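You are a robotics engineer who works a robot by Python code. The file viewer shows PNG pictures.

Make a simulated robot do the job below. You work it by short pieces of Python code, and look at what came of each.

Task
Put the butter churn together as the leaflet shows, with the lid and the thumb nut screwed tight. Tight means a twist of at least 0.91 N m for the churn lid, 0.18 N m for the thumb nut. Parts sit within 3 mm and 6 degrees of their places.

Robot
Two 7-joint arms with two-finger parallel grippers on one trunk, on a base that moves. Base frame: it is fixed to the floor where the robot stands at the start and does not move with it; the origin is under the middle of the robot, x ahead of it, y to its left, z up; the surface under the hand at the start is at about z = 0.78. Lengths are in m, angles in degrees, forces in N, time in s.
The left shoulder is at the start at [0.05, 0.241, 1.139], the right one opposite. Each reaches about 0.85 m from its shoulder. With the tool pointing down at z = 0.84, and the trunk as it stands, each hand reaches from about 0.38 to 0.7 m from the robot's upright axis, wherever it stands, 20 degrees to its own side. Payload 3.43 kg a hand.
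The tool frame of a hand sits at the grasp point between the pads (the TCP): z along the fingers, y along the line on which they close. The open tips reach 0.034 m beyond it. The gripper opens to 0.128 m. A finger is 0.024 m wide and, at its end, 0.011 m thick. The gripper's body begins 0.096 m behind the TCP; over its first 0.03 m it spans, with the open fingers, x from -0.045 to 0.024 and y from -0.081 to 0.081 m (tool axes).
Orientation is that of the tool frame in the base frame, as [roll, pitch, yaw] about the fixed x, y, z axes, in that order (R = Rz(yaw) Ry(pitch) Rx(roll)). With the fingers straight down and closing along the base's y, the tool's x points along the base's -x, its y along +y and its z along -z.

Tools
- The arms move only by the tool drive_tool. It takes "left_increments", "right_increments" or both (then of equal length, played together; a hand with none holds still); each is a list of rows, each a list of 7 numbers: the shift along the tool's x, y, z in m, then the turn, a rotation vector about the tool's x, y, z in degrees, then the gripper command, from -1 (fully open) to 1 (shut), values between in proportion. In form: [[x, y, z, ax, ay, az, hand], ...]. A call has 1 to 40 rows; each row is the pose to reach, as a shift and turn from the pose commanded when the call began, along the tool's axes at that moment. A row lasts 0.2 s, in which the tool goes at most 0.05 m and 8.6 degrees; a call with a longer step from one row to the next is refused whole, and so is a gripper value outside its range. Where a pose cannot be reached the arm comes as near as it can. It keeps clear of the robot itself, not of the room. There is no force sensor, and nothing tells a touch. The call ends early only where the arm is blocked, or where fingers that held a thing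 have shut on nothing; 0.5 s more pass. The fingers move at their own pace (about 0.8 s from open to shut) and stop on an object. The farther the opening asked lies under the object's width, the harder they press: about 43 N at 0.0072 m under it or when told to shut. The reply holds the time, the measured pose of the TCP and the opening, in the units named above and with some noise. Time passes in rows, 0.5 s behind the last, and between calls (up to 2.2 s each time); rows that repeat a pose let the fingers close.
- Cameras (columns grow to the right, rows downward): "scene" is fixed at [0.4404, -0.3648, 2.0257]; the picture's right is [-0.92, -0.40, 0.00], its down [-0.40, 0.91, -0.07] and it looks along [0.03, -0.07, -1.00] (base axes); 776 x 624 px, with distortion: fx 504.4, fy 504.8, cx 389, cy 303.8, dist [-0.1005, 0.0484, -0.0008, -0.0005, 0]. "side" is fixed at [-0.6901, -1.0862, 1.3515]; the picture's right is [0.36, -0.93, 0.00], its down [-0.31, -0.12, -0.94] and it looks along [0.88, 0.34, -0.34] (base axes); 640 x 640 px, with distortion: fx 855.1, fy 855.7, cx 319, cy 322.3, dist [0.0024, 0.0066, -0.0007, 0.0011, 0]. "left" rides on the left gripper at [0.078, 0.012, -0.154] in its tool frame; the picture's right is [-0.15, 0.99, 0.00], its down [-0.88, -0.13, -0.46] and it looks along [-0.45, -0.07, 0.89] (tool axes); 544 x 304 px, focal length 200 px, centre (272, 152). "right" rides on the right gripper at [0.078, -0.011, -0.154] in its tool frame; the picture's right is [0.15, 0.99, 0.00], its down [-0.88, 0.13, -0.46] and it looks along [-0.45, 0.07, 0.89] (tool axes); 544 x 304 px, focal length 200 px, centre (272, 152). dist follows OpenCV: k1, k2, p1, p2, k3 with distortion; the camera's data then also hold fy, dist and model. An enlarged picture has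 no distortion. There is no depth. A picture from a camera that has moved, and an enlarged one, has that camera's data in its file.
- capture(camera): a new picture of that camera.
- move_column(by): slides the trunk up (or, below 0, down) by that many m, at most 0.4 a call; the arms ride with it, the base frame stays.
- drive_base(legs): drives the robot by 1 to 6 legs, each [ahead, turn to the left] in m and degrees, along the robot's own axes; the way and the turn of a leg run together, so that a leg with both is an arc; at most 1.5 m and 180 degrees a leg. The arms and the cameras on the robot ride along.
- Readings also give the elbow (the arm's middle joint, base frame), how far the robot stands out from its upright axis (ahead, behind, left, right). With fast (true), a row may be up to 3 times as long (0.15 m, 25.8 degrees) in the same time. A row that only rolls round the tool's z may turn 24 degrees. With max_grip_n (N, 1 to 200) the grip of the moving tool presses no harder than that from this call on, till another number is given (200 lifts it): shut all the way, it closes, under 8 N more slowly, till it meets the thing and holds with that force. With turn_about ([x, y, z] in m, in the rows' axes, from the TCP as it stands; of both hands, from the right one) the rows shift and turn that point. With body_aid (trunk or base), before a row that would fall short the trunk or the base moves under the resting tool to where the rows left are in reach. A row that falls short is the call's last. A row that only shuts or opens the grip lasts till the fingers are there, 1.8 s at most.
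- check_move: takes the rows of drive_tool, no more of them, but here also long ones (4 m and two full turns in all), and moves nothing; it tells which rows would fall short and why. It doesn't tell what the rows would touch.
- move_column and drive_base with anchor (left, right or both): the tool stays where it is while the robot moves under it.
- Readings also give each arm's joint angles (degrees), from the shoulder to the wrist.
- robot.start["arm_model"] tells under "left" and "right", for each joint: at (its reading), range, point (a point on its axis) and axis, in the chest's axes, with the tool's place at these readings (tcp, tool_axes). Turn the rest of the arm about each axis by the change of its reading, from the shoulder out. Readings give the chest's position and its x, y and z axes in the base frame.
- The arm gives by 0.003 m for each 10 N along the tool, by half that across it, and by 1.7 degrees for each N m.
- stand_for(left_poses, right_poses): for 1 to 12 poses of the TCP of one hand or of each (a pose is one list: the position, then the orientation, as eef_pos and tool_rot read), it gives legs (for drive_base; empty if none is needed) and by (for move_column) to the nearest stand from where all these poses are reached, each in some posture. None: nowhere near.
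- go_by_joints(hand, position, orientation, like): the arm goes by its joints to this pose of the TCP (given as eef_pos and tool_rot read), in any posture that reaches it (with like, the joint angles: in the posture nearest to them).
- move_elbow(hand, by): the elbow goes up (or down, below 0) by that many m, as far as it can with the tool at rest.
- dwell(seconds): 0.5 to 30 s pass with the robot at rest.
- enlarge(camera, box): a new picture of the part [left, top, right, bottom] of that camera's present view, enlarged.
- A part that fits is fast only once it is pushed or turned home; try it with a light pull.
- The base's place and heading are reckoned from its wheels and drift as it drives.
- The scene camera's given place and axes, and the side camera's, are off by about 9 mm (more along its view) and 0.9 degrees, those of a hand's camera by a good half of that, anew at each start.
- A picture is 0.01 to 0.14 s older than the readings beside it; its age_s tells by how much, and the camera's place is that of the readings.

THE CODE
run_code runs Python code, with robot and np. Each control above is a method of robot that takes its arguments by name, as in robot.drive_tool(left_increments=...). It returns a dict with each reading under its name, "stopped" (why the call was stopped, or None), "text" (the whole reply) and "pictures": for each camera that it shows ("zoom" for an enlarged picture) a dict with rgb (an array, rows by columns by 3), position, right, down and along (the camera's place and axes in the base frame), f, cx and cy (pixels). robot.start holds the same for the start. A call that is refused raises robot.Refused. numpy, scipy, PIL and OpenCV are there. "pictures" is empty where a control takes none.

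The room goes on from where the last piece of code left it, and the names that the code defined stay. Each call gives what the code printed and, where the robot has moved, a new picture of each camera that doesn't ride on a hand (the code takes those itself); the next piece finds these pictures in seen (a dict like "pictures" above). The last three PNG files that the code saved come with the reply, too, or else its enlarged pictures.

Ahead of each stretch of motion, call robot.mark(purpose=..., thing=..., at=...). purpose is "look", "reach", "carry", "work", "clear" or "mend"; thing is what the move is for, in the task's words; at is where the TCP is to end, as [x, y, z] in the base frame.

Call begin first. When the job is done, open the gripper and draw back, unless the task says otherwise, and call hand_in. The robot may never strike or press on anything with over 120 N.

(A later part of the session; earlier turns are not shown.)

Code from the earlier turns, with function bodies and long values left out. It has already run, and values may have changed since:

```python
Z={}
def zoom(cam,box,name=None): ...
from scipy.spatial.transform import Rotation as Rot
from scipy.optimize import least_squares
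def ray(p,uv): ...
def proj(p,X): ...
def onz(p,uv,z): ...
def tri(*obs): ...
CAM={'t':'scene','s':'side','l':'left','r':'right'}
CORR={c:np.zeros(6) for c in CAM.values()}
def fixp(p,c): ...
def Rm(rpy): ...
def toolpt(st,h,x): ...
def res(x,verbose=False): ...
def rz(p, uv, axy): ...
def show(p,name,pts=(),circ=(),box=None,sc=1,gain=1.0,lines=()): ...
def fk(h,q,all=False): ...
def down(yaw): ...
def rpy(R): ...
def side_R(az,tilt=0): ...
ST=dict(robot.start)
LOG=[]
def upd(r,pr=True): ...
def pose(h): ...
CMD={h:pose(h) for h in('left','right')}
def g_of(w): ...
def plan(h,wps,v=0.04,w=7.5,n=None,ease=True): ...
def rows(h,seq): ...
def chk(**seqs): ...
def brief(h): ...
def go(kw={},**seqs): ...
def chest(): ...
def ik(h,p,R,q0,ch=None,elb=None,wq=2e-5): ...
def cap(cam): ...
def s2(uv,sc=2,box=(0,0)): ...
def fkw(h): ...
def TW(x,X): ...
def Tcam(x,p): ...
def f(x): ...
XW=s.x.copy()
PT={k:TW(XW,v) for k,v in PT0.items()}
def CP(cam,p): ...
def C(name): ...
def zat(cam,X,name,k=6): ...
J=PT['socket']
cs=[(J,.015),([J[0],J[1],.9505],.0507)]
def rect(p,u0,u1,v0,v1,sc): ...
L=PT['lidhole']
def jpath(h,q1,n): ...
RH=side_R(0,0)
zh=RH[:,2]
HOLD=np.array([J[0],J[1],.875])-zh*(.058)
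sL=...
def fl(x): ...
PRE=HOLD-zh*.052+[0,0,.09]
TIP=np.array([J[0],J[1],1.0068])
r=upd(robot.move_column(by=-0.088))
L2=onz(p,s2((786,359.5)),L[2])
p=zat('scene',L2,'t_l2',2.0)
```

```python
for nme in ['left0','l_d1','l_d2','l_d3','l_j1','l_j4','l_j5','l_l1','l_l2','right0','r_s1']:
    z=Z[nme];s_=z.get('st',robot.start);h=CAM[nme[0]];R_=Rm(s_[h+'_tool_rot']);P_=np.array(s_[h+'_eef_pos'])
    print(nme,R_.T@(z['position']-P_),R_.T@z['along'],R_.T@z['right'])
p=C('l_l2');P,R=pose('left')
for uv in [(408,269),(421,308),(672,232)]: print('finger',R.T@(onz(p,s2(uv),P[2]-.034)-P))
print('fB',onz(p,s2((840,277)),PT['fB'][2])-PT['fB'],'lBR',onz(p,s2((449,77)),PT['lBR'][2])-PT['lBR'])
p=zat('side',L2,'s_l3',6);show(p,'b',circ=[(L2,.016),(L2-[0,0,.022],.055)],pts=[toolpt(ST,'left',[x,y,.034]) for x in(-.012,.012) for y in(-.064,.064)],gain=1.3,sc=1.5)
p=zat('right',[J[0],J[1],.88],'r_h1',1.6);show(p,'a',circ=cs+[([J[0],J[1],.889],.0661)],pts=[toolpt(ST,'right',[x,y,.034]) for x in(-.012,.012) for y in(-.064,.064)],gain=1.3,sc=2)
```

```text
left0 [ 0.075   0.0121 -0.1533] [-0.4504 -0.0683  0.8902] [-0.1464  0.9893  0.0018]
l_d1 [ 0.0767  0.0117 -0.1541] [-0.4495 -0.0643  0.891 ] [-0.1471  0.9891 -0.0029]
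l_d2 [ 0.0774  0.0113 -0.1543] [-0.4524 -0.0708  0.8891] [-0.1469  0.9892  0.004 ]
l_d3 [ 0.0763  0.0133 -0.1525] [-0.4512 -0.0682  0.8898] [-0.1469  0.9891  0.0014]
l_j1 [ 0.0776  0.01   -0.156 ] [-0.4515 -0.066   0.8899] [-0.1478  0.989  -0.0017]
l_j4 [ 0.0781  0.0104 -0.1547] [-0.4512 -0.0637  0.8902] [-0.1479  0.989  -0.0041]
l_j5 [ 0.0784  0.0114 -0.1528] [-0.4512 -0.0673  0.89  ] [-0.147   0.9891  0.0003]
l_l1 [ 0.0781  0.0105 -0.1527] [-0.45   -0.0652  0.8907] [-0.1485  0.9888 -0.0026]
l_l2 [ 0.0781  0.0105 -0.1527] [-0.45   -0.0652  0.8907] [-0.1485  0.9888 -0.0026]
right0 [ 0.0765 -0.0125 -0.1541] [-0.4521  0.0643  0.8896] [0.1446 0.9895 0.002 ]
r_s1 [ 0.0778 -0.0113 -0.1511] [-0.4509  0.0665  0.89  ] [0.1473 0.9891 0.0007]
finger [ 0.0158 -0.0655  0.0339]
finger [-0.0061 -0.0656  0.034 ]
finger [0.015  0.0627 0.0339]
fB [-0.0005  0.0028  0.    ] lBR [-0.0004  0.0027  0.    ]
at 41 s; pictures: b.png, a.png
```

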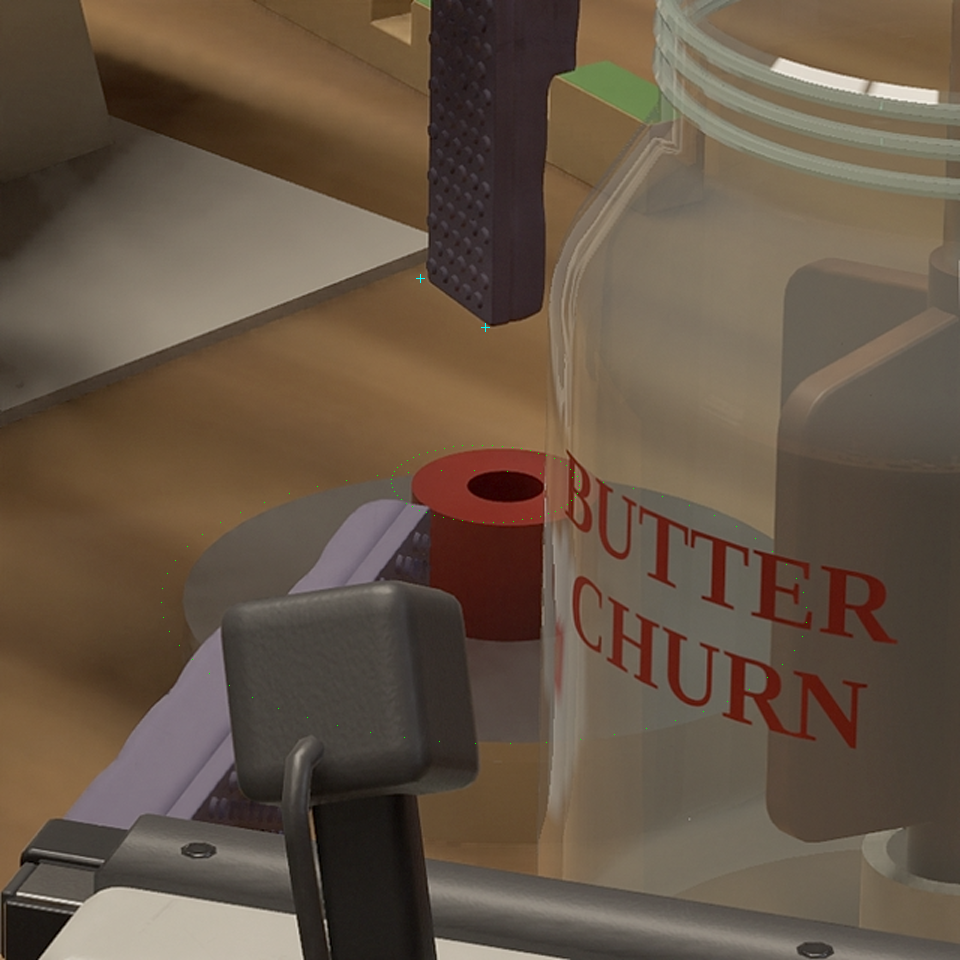

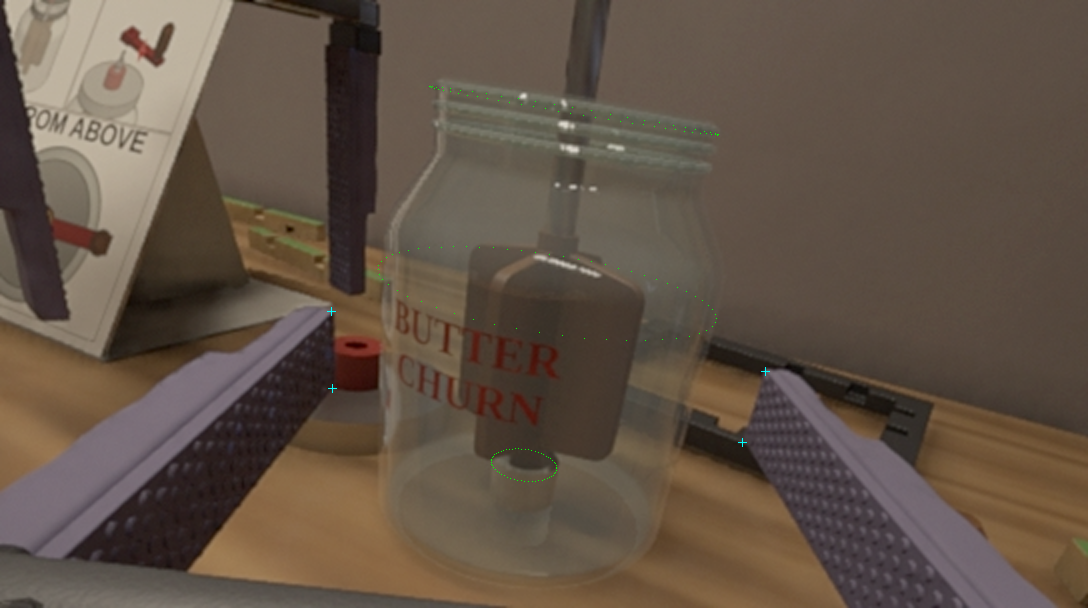

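```python
CH=[]
def est(h):
    c=np.mean(CH,0) if CH else np.array(ST['chest position']);Rc=np.array(ST['chest axes']).T
    P,R=fk(h,ST[h+'_joint angles']);p,Rr=pose(h)
    return .7*(c+Rc@P)+.3*p,Rot.from_matrix([Rc@R,Rr]).mean().as_matrix()
xy=np.mean([l['chest position'][:2] for l in LOG if l['time_s']>22],0)
CH+=[np.r_[xy,1.1362]]*5
_go=go
def go(kw={},**seqs):
    r=_go(kw,**seqs);CH.append(np.array(ST['chest position']))
    for h in seqs: print('   est',h,est(h)[0],'minus cmd mm',((est(h)[0]-CMD[h][0])*1e3).round(1))
    return r
MOUNT={}
for h in('left','right'):
    q=fixp(Z[h+'0'],CORR[h]);R_=Rm(robot.start[h+'_tool_rot']);P_=np.array(robot.start[h+'_eef_pos'])
    MOUNT[h]=(R_.T@(q['position']-P_),R_.T@np.stack([q['right'],q['down'],q['along']],1))
def CP(cam,p):
    if cam in('scene','side'): return Tcam(XW,fixp(p,CORR[cam]))
    P,R=p['tool'] if 'tool' in p else est(cam);q=dict(p)
    q['position']=P+R@MOUNT[cam][0];q['right'],q['down'],q['along']=(R@MOUNT[cam][1]).T
    return q
_zat=zat
def zat(cam,X,name,k=6):
    p=_zat(cam,X,name,k)
    if cam in('left','right'): Z[name]['tool']=est(cam)
    return p
def tp(h,x): P,R=est(h);return P+R@np.array(x)
print(est('left')[0],est('right')[0])
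L=np.array([.4475,-.7478,.8191])
robot.mark(purpose='reach',thing='churn lid',at=fl([L[0],L[1],.8165]))
T=L[:2]+[-.0003,.0013]
sL=plan('left',[([T[0]-.002,T[1]+.004,.862],down(48)),([T[0],T[1],.84],down(48)),([T[0],T[1],.8168],down(48))],v=.02)
sR=plan('right',[([HOLD[0],HOLD[1]+.0005,.877],RH)],n=len(sL))
if 'every row' in chk(left=sL,right=sR)['text']: go(left=sL,right=sR)
p=zat('left',L,'l_l4',1.8);show(p,'a',circ=[(L,.016),(L,.0064),(L-[0,0,.022],.055)],pts=[tp('left',[x,y,.034]) for x in(-.012,.012) for y in(-.064,.064)]+[tp('left',[0,0,-.0025])],sc=2,gain=1.0)
p=zat('scene',[J[0]-.01,J[1],.88],'t_h2',6);show(p,'b',circ=cs+[([J[0],J[1],.889],.0661)],pts=[TIP]+[tp('right',[x,y,.034]) for x in(.012,) for y in(-.064,.064)],gain=1.4)
p=zat('right',[J[0],J[1],.88],'r_h2',1.8);show(p,'c',circ=cs+[([J[0],J[1],.889],.0661)],pts=[tp('right',[x,y,.034]) for x in(-.012,.012) for y in(-.064,.064)],gain=1.3,sc=2)
```

```text
[ 0.4221 -0.6872  0.8765] [ 0.2521 -0.848   0.8771]
every row is in reach
left t 42.7 [ 0.4472 -0.7494  0.8161] [180.0, -0.2, 48.0] open 0.1281 err mm [ 0.  -2.9 -0.7] deg [ 0.15 -0.13  0.  ] 
   q [62.6, 120.5, -92.6, 128.4, -95.8, 61.1, 151.7] elbow [0.4871, -0.4922, 1.1973] chest [-0.0327, -0.5205, 1.1354]
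right t 42.7 [ 0.3024 -0.8468  0.8778] [23.6, -89.9, 156.2] open 0.1283 err mm [-1.8 -0.   0.8] deg [-0.04 -0.09 -0.2 ] 
   q [37.1, -11.3, -79.2, 70.1, 127.0, -18.1, 87.2] elbow [-0.216, -0.7421, 0.9012] chest [-0.0327, -0.5205, 1.1354]
   est left [ 0.4471 -0.7476  0.8159] minus cmd mm [-0.1 -1.1 -0.9]
   est right [ 0.3036 -0.8463  0.8778] minus cmd mm [-0.5  0.5  0.8]
at 43 s; pictures: scene, side, a.png, b.png, c.png
```

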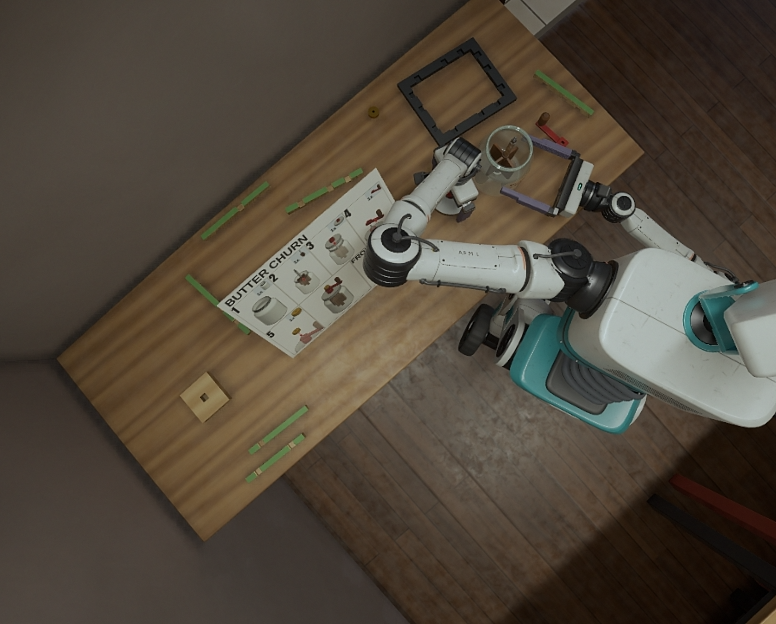

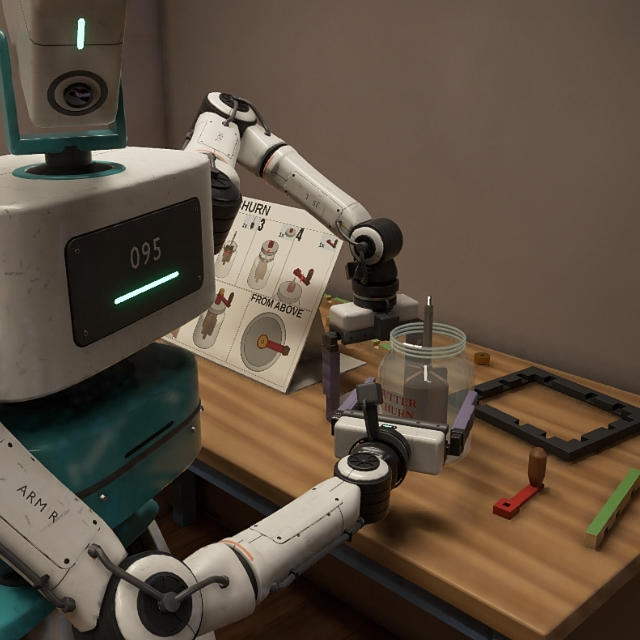

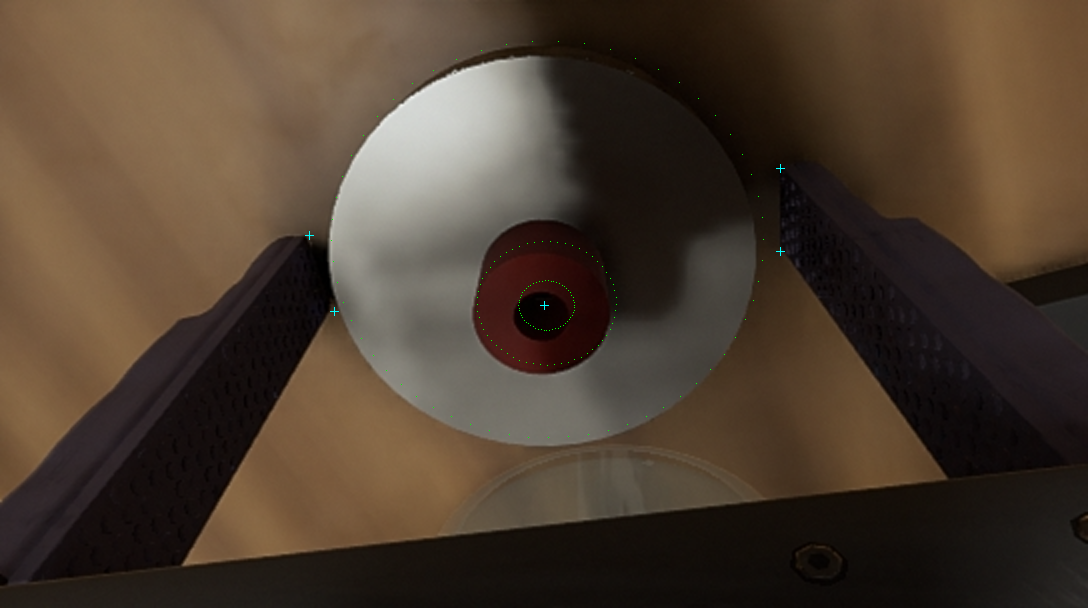

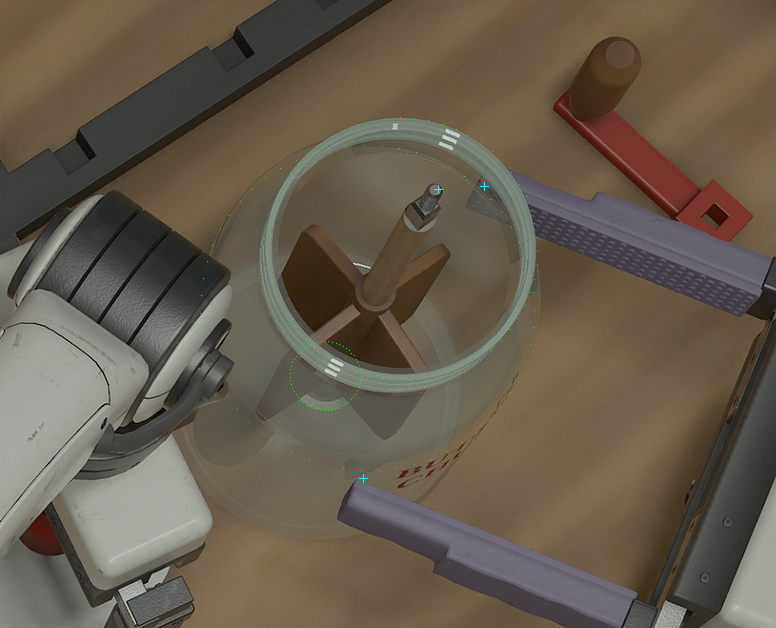

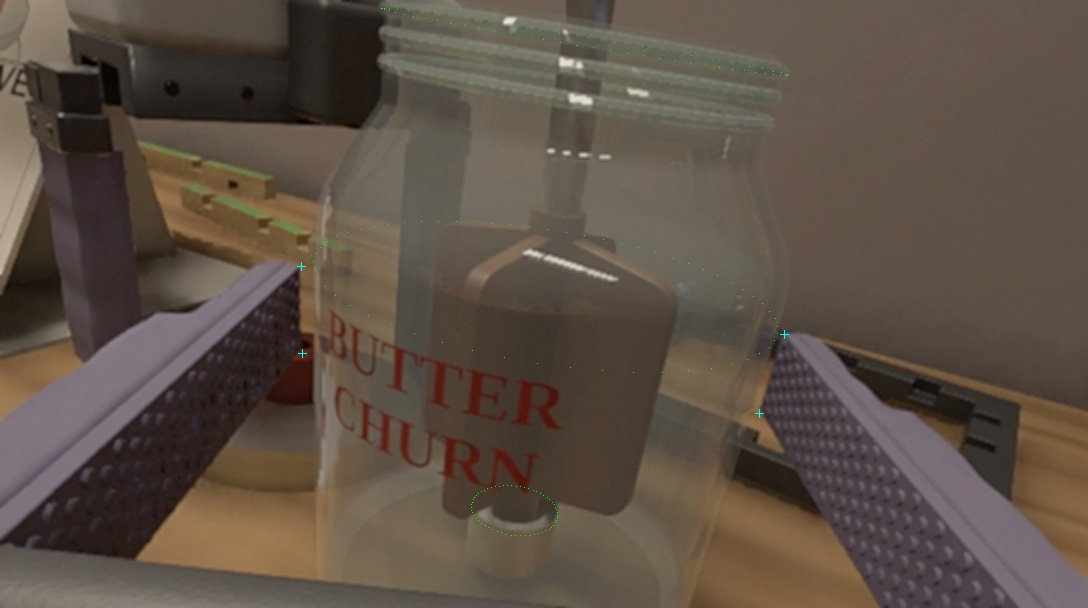

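```python
fp=[tp('left',[x,y,.034]) for x in(-.012,.012) for y in(-.0647,.0647)]
cl=[(L,.016),(L,.0064),(L-[0,0,.022],.055)]
p=zat('scene',L,'t_l4',6);show(p,'a',circ=cl,pts=fp,gain=1.4,box=[200,140,600,520],sc=2.5)
p=zat('side',L,'s_l5',6);show(p,'b',circ=cl,pts=fp,gain=1.5,box=[20,250,640,550],sc=2)
p=zat('right',L+[0,0,-.01],'r_l5',4);show(p,'c',circ=cl,pts=fp,gain=1.5,sc=2)
```

```text
at 43 s; pictures: a.png, b.png, c.png
```

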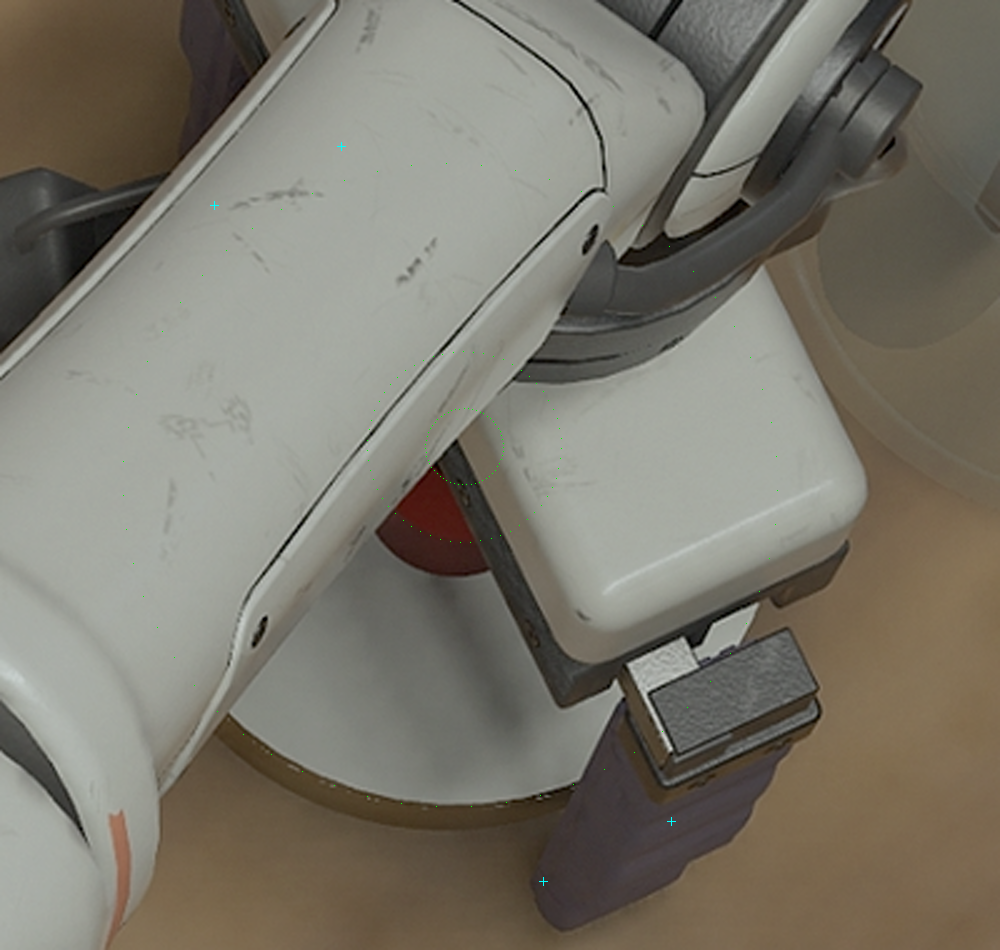

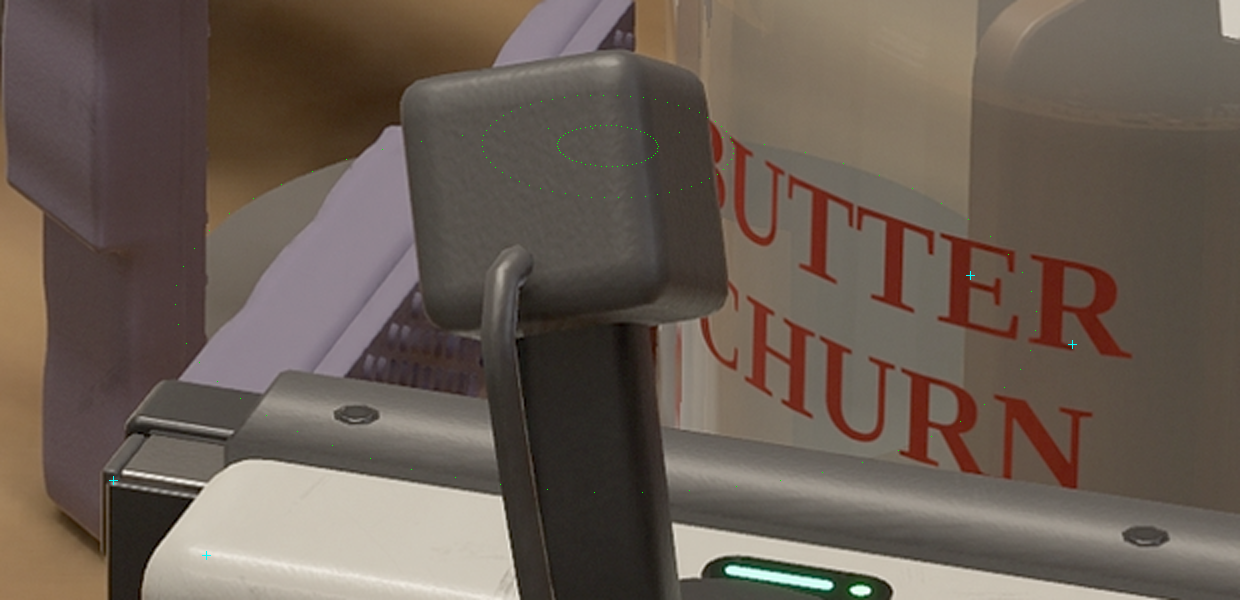

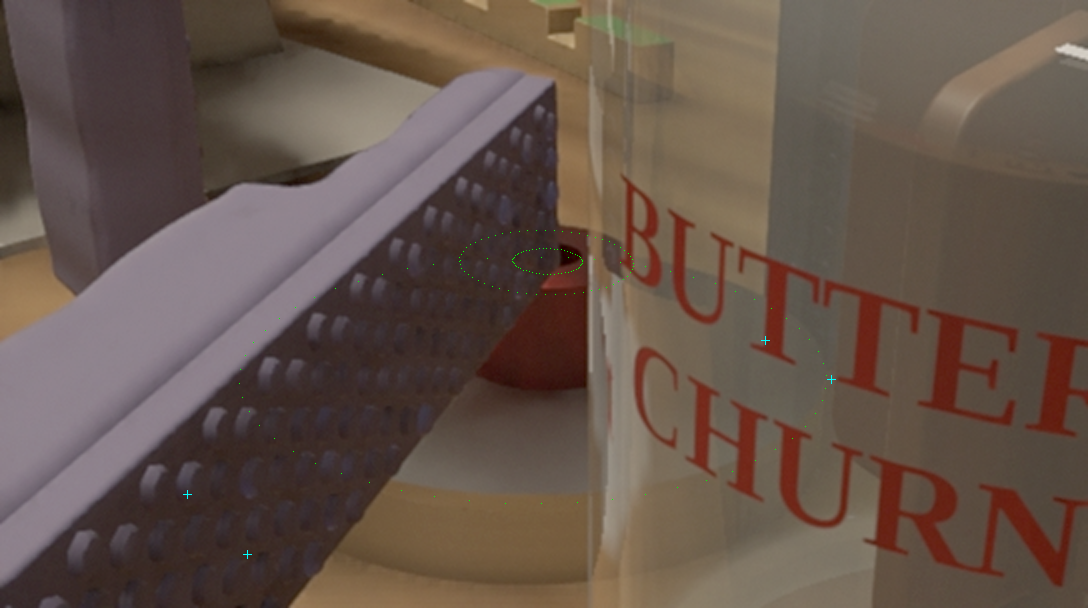

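```python
P,R=CMD['left'];P=P+R@[-.0015,-.0005,-.0004];Pr=CMD['right'][0]+[.001,-.0004,0]
go(left=[(P,R,g_of(.12)),(P,R,1.)],right=[(Pr,RH,-1.),(Pr,RH,g_of(.115))])
p=zat('left',L,'l_l6',1.8);show(p,'a',circ=cl,pts=[tp('left',[0,0,-.0028])],sc=2,gain=1.2)
w=ST['right_opening']/2
p=zat('scene',[J[0]-.01,J[1],.88],'t_h3',6);show(p,'b',circ=cs+[([J[0],J[1],.889],.0661)],pts=[TIP]+[tp('right',[x,y,.034]) for x in(.012,) for y in(-w,w)],gain=1.4)
p=zat('side',[J[0],J[1],.96],'s_h3',6);show(p,'c',circ=cs,pts=[TIP],gain=1.4)
```

```text
left t 44.0 [ 0.4464 -0.7483  0.8155] [179.9, 0.1, 47.8] open 0.1088 err mm [ 0.6 -1.  -1.7] deg [-0.14 -0.01 -0.2 ] 
   q [62.6, 120.7, -92.4, 128.5, -95.7, 60.9, 151.6] elbow [0.4889, -0.4914, 1.2025] chest [-0.033, -0.5204, 1.1354]
right t 44.0 [ 0.3028 -0.8486  0.8774] [48.6, -89.9, 131.5] open 0.1208 err mm [-2.4 -1.4  0.4] deg [-0.07 -0.07  0.1 ] 
   q [37.1, -11.5, -78.7, 69.5, 127.1, -19.0, 86.8] elbow [-0.2123, -0.7417, 0.8984] chest [-0.033, -0.5204, 1.1354]
   est left [ 0.4469 -0.748   0.8166] minus cmd mm [ 1.1 -0.7 -0.6]
   est right [ 0.3037 -0.848   0.8778] minus cmd mm [-1.4 -0.8  0.8]
at 44 s; pictures: scene, side, a.png, b.png, c.png
```

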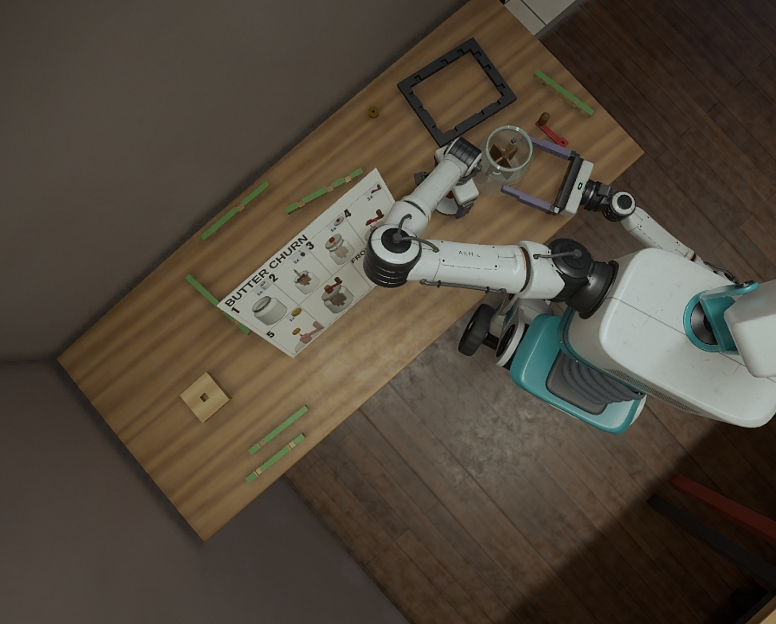

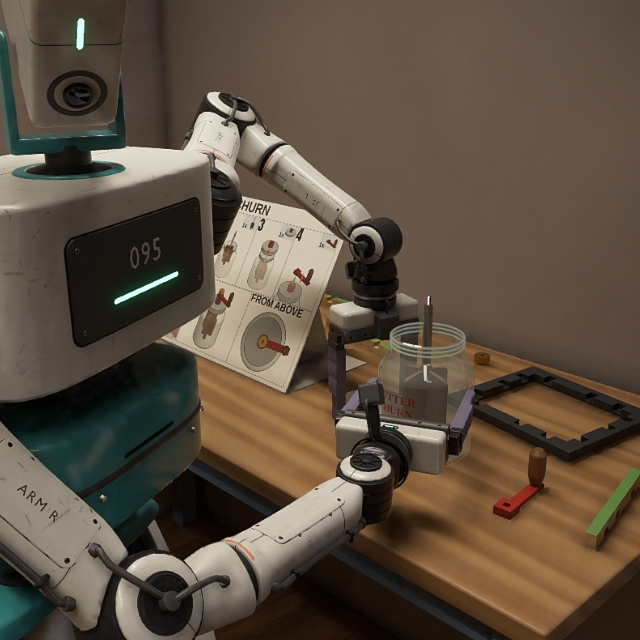

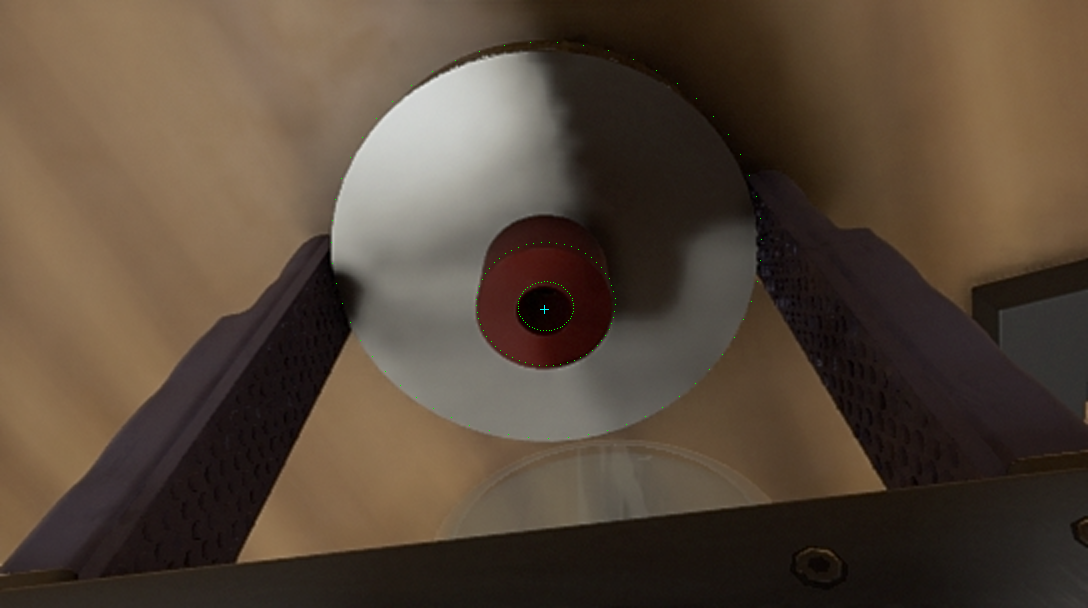

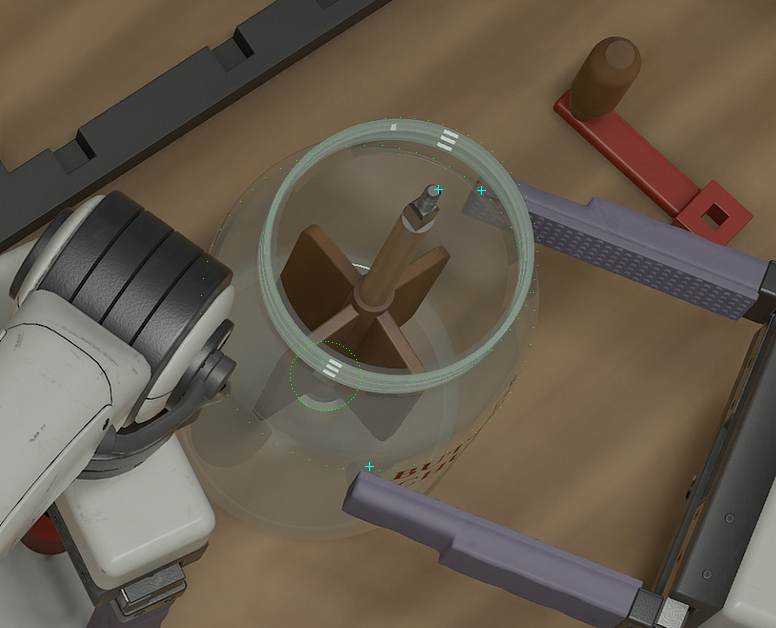

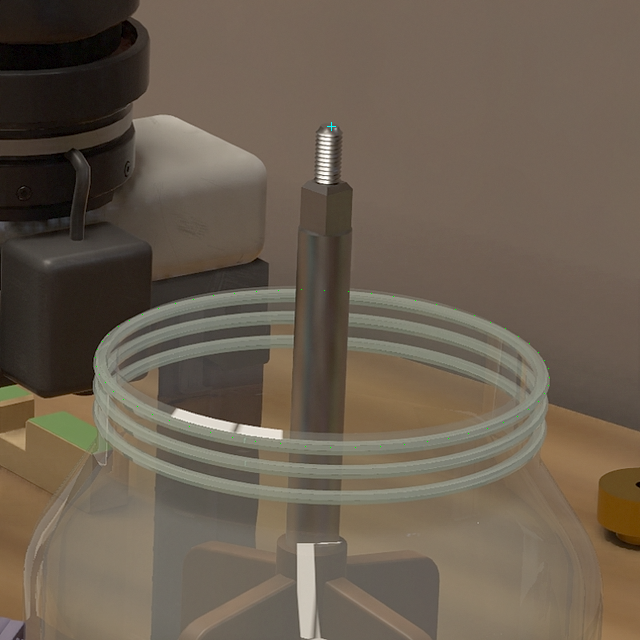

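```python
from scipy.ndimage import map_coordinates,gaussian_filter
def edges(p,c,r_,R=np.eye(3),ang=(0,360),w=6,n=90,sign=0,ch=None):
    im=p['rgb'].astype(float);im=np.stack([gaussian_filter(im[...,i],.8) for i in range(3)],-1)
    a=np.radians(np.linspace(*ang,n));D_=np.stack([np.cos(a),np.sin(a),0*a],1)@R.T;Tn=np.stack([-np.sin(a),np.cos(a),0*a],1)@R.T
    U=proj(p,c+r_*D_);t=proj(p,c+r_*D_+1e-5*Tn)-U;nn=np.stack([t[:,1],-t[:,0]],1);nn/=np.linalg.norm(nn,axis=1)[:,None]
    nn*=np.sign(((U-proj(p,c))*nn).sum(1))[:,None]
    s_=np.arange(-w,w+.01,.25);out=[]
    for ai,u,m in zip(a,U,nn):
        xy=u+s_[:,None]*m
        if xy.min()<1 or xy[:,0].max()>im.shape[1]-2 or xy[:,1].max()>im.shape[0]-2: continue
        pr=np.stack([map_coordinates(im[...,i],xy[:,::-1].T,order=1) for i in range(3)],1)
        g=(pr[4:]-pr[:-4]);g=np.linalg.norm(g,axis=1) if sign==0 else sign*g.sum(1)
        k=g.argmax()
        if g[k]>4 and 0<k<len(g)-1: out.append((ai,xy[k+2],m))
    return out
def fitc(items,c0,fixz=False,it=2):
    """items: (picture, dz, radius, kwargs); circles on one upright axis"""
    c=np.array(c0,float)
    for k in range(it):
        E=[(p,dz,r_,edges(p,c+[0,0,dz],r_,**{**kw,**({'w':3} if k else {})})) for p,dz,r_,kw in items]
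        def f(x):
            cc=np.r_[x[:2],c[2] if fixz else x[2]];o=[]
            for p,dz,r_,e in E:
                if not e: continue
                a=np.array([i[0] for i in e]);U=np.atleast_2d(proj(p,cc+[0,0,dz]+r_*np.stack([np.cos(a),np.sin(a),0*a],1)))
                o+=list(((U-np.array([i[1] for i in e]))*np.array([i[2] for i in e])).sum(1))
            return o
        s=least_squares(f,c,loss='cauchy',f_scale=.6,x_scale=1e-3);c=np.r_[s.x[:2],c[2] if fixz else s.x[2]]
    return c,round(float(np.median(np.abs(s.fun))),2),[len(e[3]) for e in E]
TIP,e=tri((C('t_h3'),(432,191)),(C('s_h3'),(329,126)));print('tip',TIP,e)
JM=fitc([(C('t_h3'),0,.051,dict(ang=(170,350))),(C('s_h3'),0,.051,dict(ang=(-80,105)))],[J[0]+.0005,J[1]+.0005,.951]);print('mouth',JM);JM=JM[0]
robot.mark(purpose='carry',thing='churn lid',at=fl([JM[0],JM[1],.976]))
P,R=CMD['left'];T=TIP[:2]+[0.0003,.0012]
sL=plan('left',[(P+[.004,.005,.04],R),(P+[.002,.003,.18],R),(P+[-.018,-.021,.24],R),([T[0],T[1],1.064],down(48))],v=.035)
sR=[(CMD['right'][0],RH,g_of(.1118))]*len(sL)
if 'every row' in chk(left=sL)['text']: go(left=sL,right=sR)
Lc=tp('left',[-.0005,0,-.0028]);cl=[(Lc,.016),(Lc,.0064),(Lc-[0,0,.022],.055),(Lc-[0,0,.040],.055)]
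p=zat('scene',Lc-[0,0,.03],'t_m1',6);show(p,'a',circ=cl,pts=[TIP],gain=1.4)
p=zat('side',Lc-[0,0,.05],'s_m1',6);show(p,'b',circ=cl,pts=[TIP],gain=1.4,sc=1.5)
p=zat('left',Lc,'l_m1',1.8);show(p,'c',circ=cl+[(JM,.051)],gain=1.2,sc=2)
```

```text
tip [ 0.364  -0.8464  1.0062] [0.0002, 0.0002]
mouth (array([ 0.3633, -0.8464,  0.95  ]), 0.28, [88, 79])
every row is in reach
left t 46.9 [ 0.3638 -0.8446  1.0633] [-180.0, 0.1, 47.9] open 0.1088 err mm [-0.5  0.6 -0.7] deg [-0.07  0.07 -0.1 ] 
   q [24.5, 122.5, -10.9, 119.6, -56.3, 89.1, 161.7] elbow [0.4713, -0.5614, 1.2935] chest [-0.033, -0.5204, 1.1359]
right t 46.9 [ 0.3027 -0.8485  0.8773] [23.7, -89.8, 156.5] open 0.1209 err mm [-2.5 -1.3  0.3] deg [-0.08 -0.18  0.2 ] 
   q [36.9, -11.6, -78.5, 69.4, 127.1, -19.2, 86.4] elbow [-0.2103, -0.7416, 0.901] chest [-0.033, -0.5204, 1.1359]
   est left [ 0.3634 -0.8445  1.0637] minus cmd mm [-0.9  0.7 -0.3]
   est right [ 0.304  -0.8476  0.878 ] minus cmd mm [-1.2 -0.4  1. ]
at 47 s; pictures: scene, side, a.png, b.png, c.png
```

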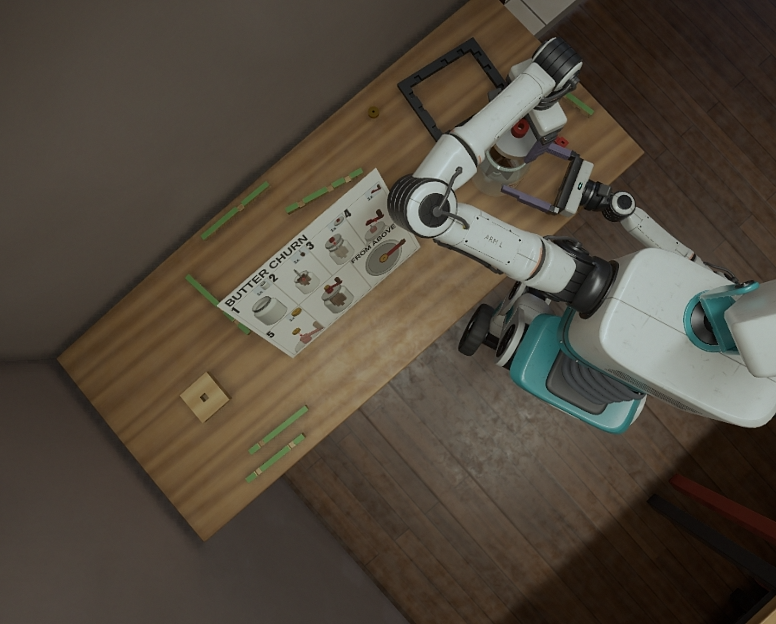

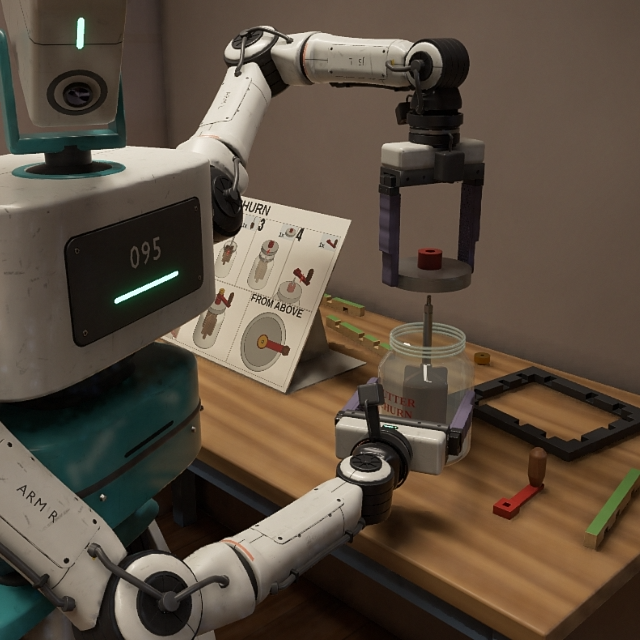

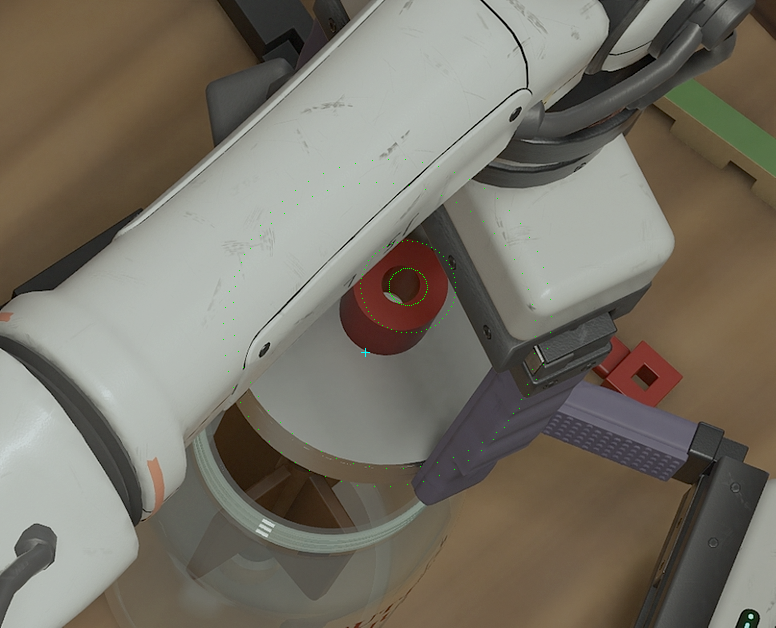

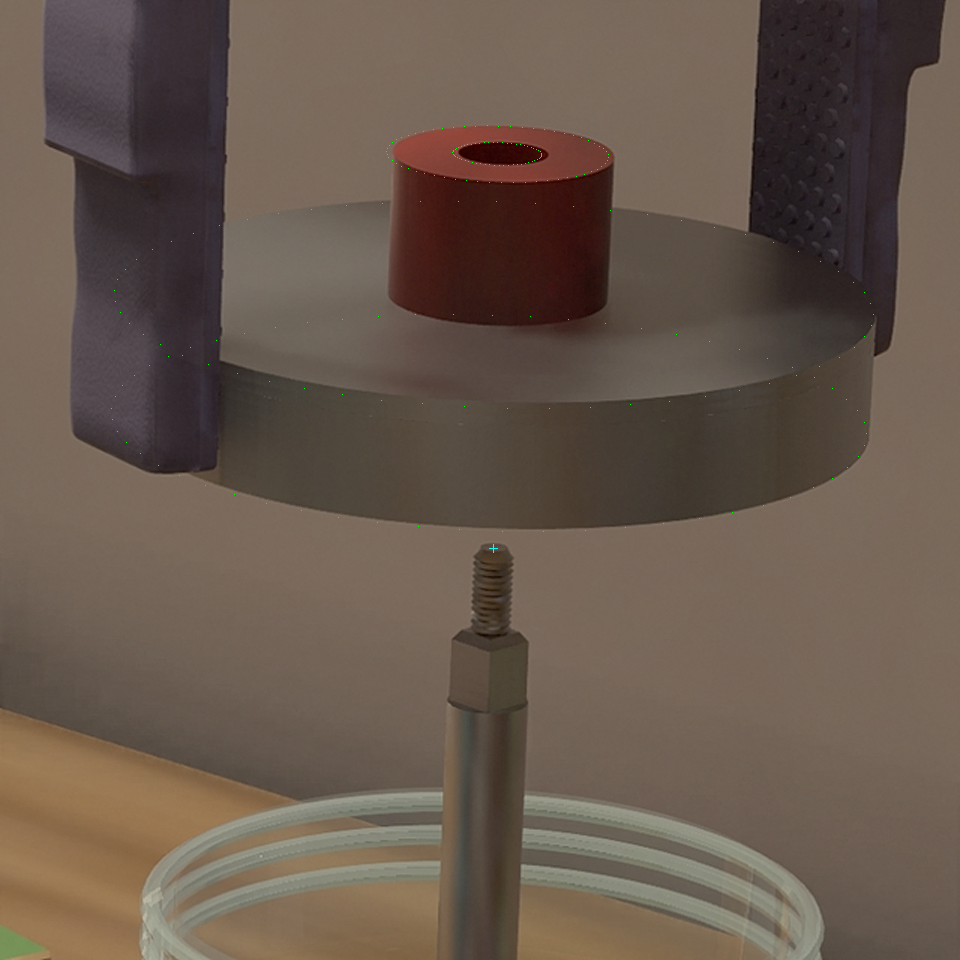

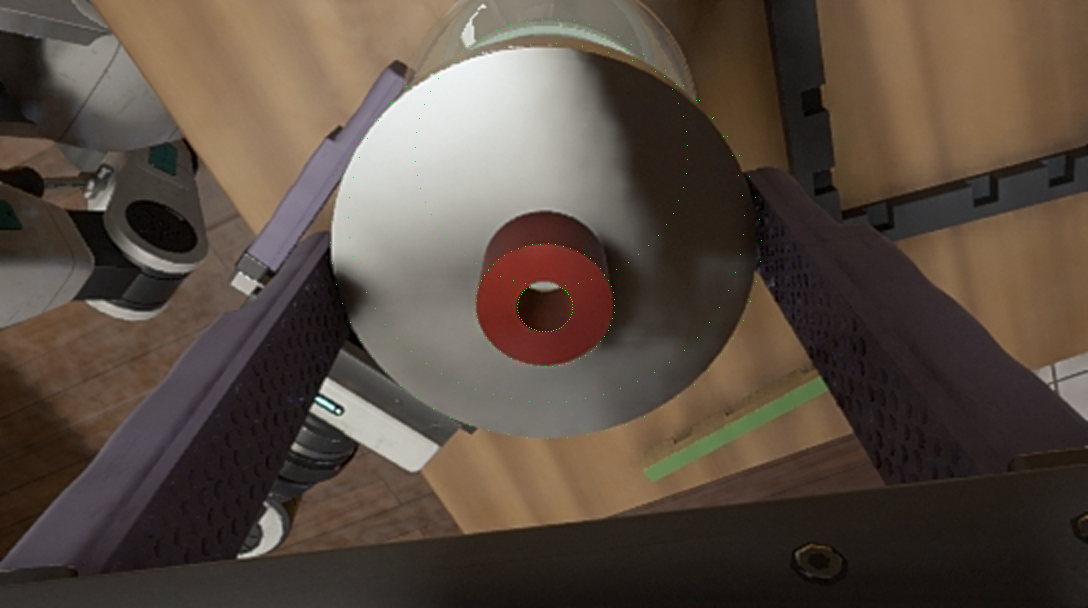

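```python
def lidfit(t,s,c0):
    return fitc([(C(t),0,.0064,dict()),(C(t),0,.016,dict(ang=(30,150),n=40)),(C(s),0,.016,dict()),(C(s),-.022,.055,dict(ang=(175,275),n=40)),(C(s),-.040,.055,dict(ang=(175,275),n=40))],c0)
lf=lidfit('t_m1','s_m1',Lc+[.001,0,0]);print(lf,lf[0]-est('left')[0])
d=(TIP-lf[0])[:2];print(d);assert np.linalg.norm(d)<.004
P,R=CMD['left'];T=P[:2]+d;T2=P[:2]+(JM-lf[0])[:2]
sL=[(np.r_[T,z],R,1.) for z in(1.056,1.043,1.031,1.022,1.015,1.010,1.005)]+[(np.r_[T2,z],R,1.) for z in(1.000,.996,.9945)]
go(left=sL)
Lc=tp('left',[-.0005,0,-.0028]);cl=[(Lc,.016),(Lc,.0064),(Lc-[0,0,.022],.055),(Lc-[0,0,.040],.055)]
p=zat('scene',Lc-[0,0,.03],'t_m2',6);show(p,'a',circ=cl,pts=[TIP],gain=1.4)
p=zat('side',Lc-[0,0,.03],'s_m2',6);show(p,'b',circ=cl,pts=[TIP],gain=1.4,sc=1.5)
p=zat('right',Lc-[0,0,.04],'r_m2',3.5);show(p,'c',circ=cl+[(JM,.051)],gain=1.2,sc=2)
lf=lidfit('t_m2','s_m2',Lc+[.001,0,0]);print(lf,lf[0]-JM)
```

```text
(array([ 0.3657, -0.845 ,  1.0659]), 0.28, [90, 39, 88, 9, 40]) [ 0.0023 -0.0005  0.0023]
[-0.0017 -0.0014]
left t 49.3 [ 0.3617 -0.8466  0.994 ] [179.9, 0.1, 47.8] open 0.1088 err mm [-0.2  0.  -0.5] deg [-0.14 -0.01 -0.2 ] 
   q [23.3, 119.2, -20.2, 125.4, -64.8, 79.3, 164.6] elbow [0.4752, -0.5744, 1.277] chest [-0.033, -0.5204, 1.1359]
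   est left [ 0.3621 -0.8469  0.9943] minus cmd mm [ 0.2 -0.3 -0.2]
(array([ 0.364 , -0.8472,  0.9962]), 0.44, [90, 39, 89, 12, 37]) [ 0.0007 -0.0007  0.0462]
at 49 s; pictures: scene, side, a.png, b.png, c.png
```

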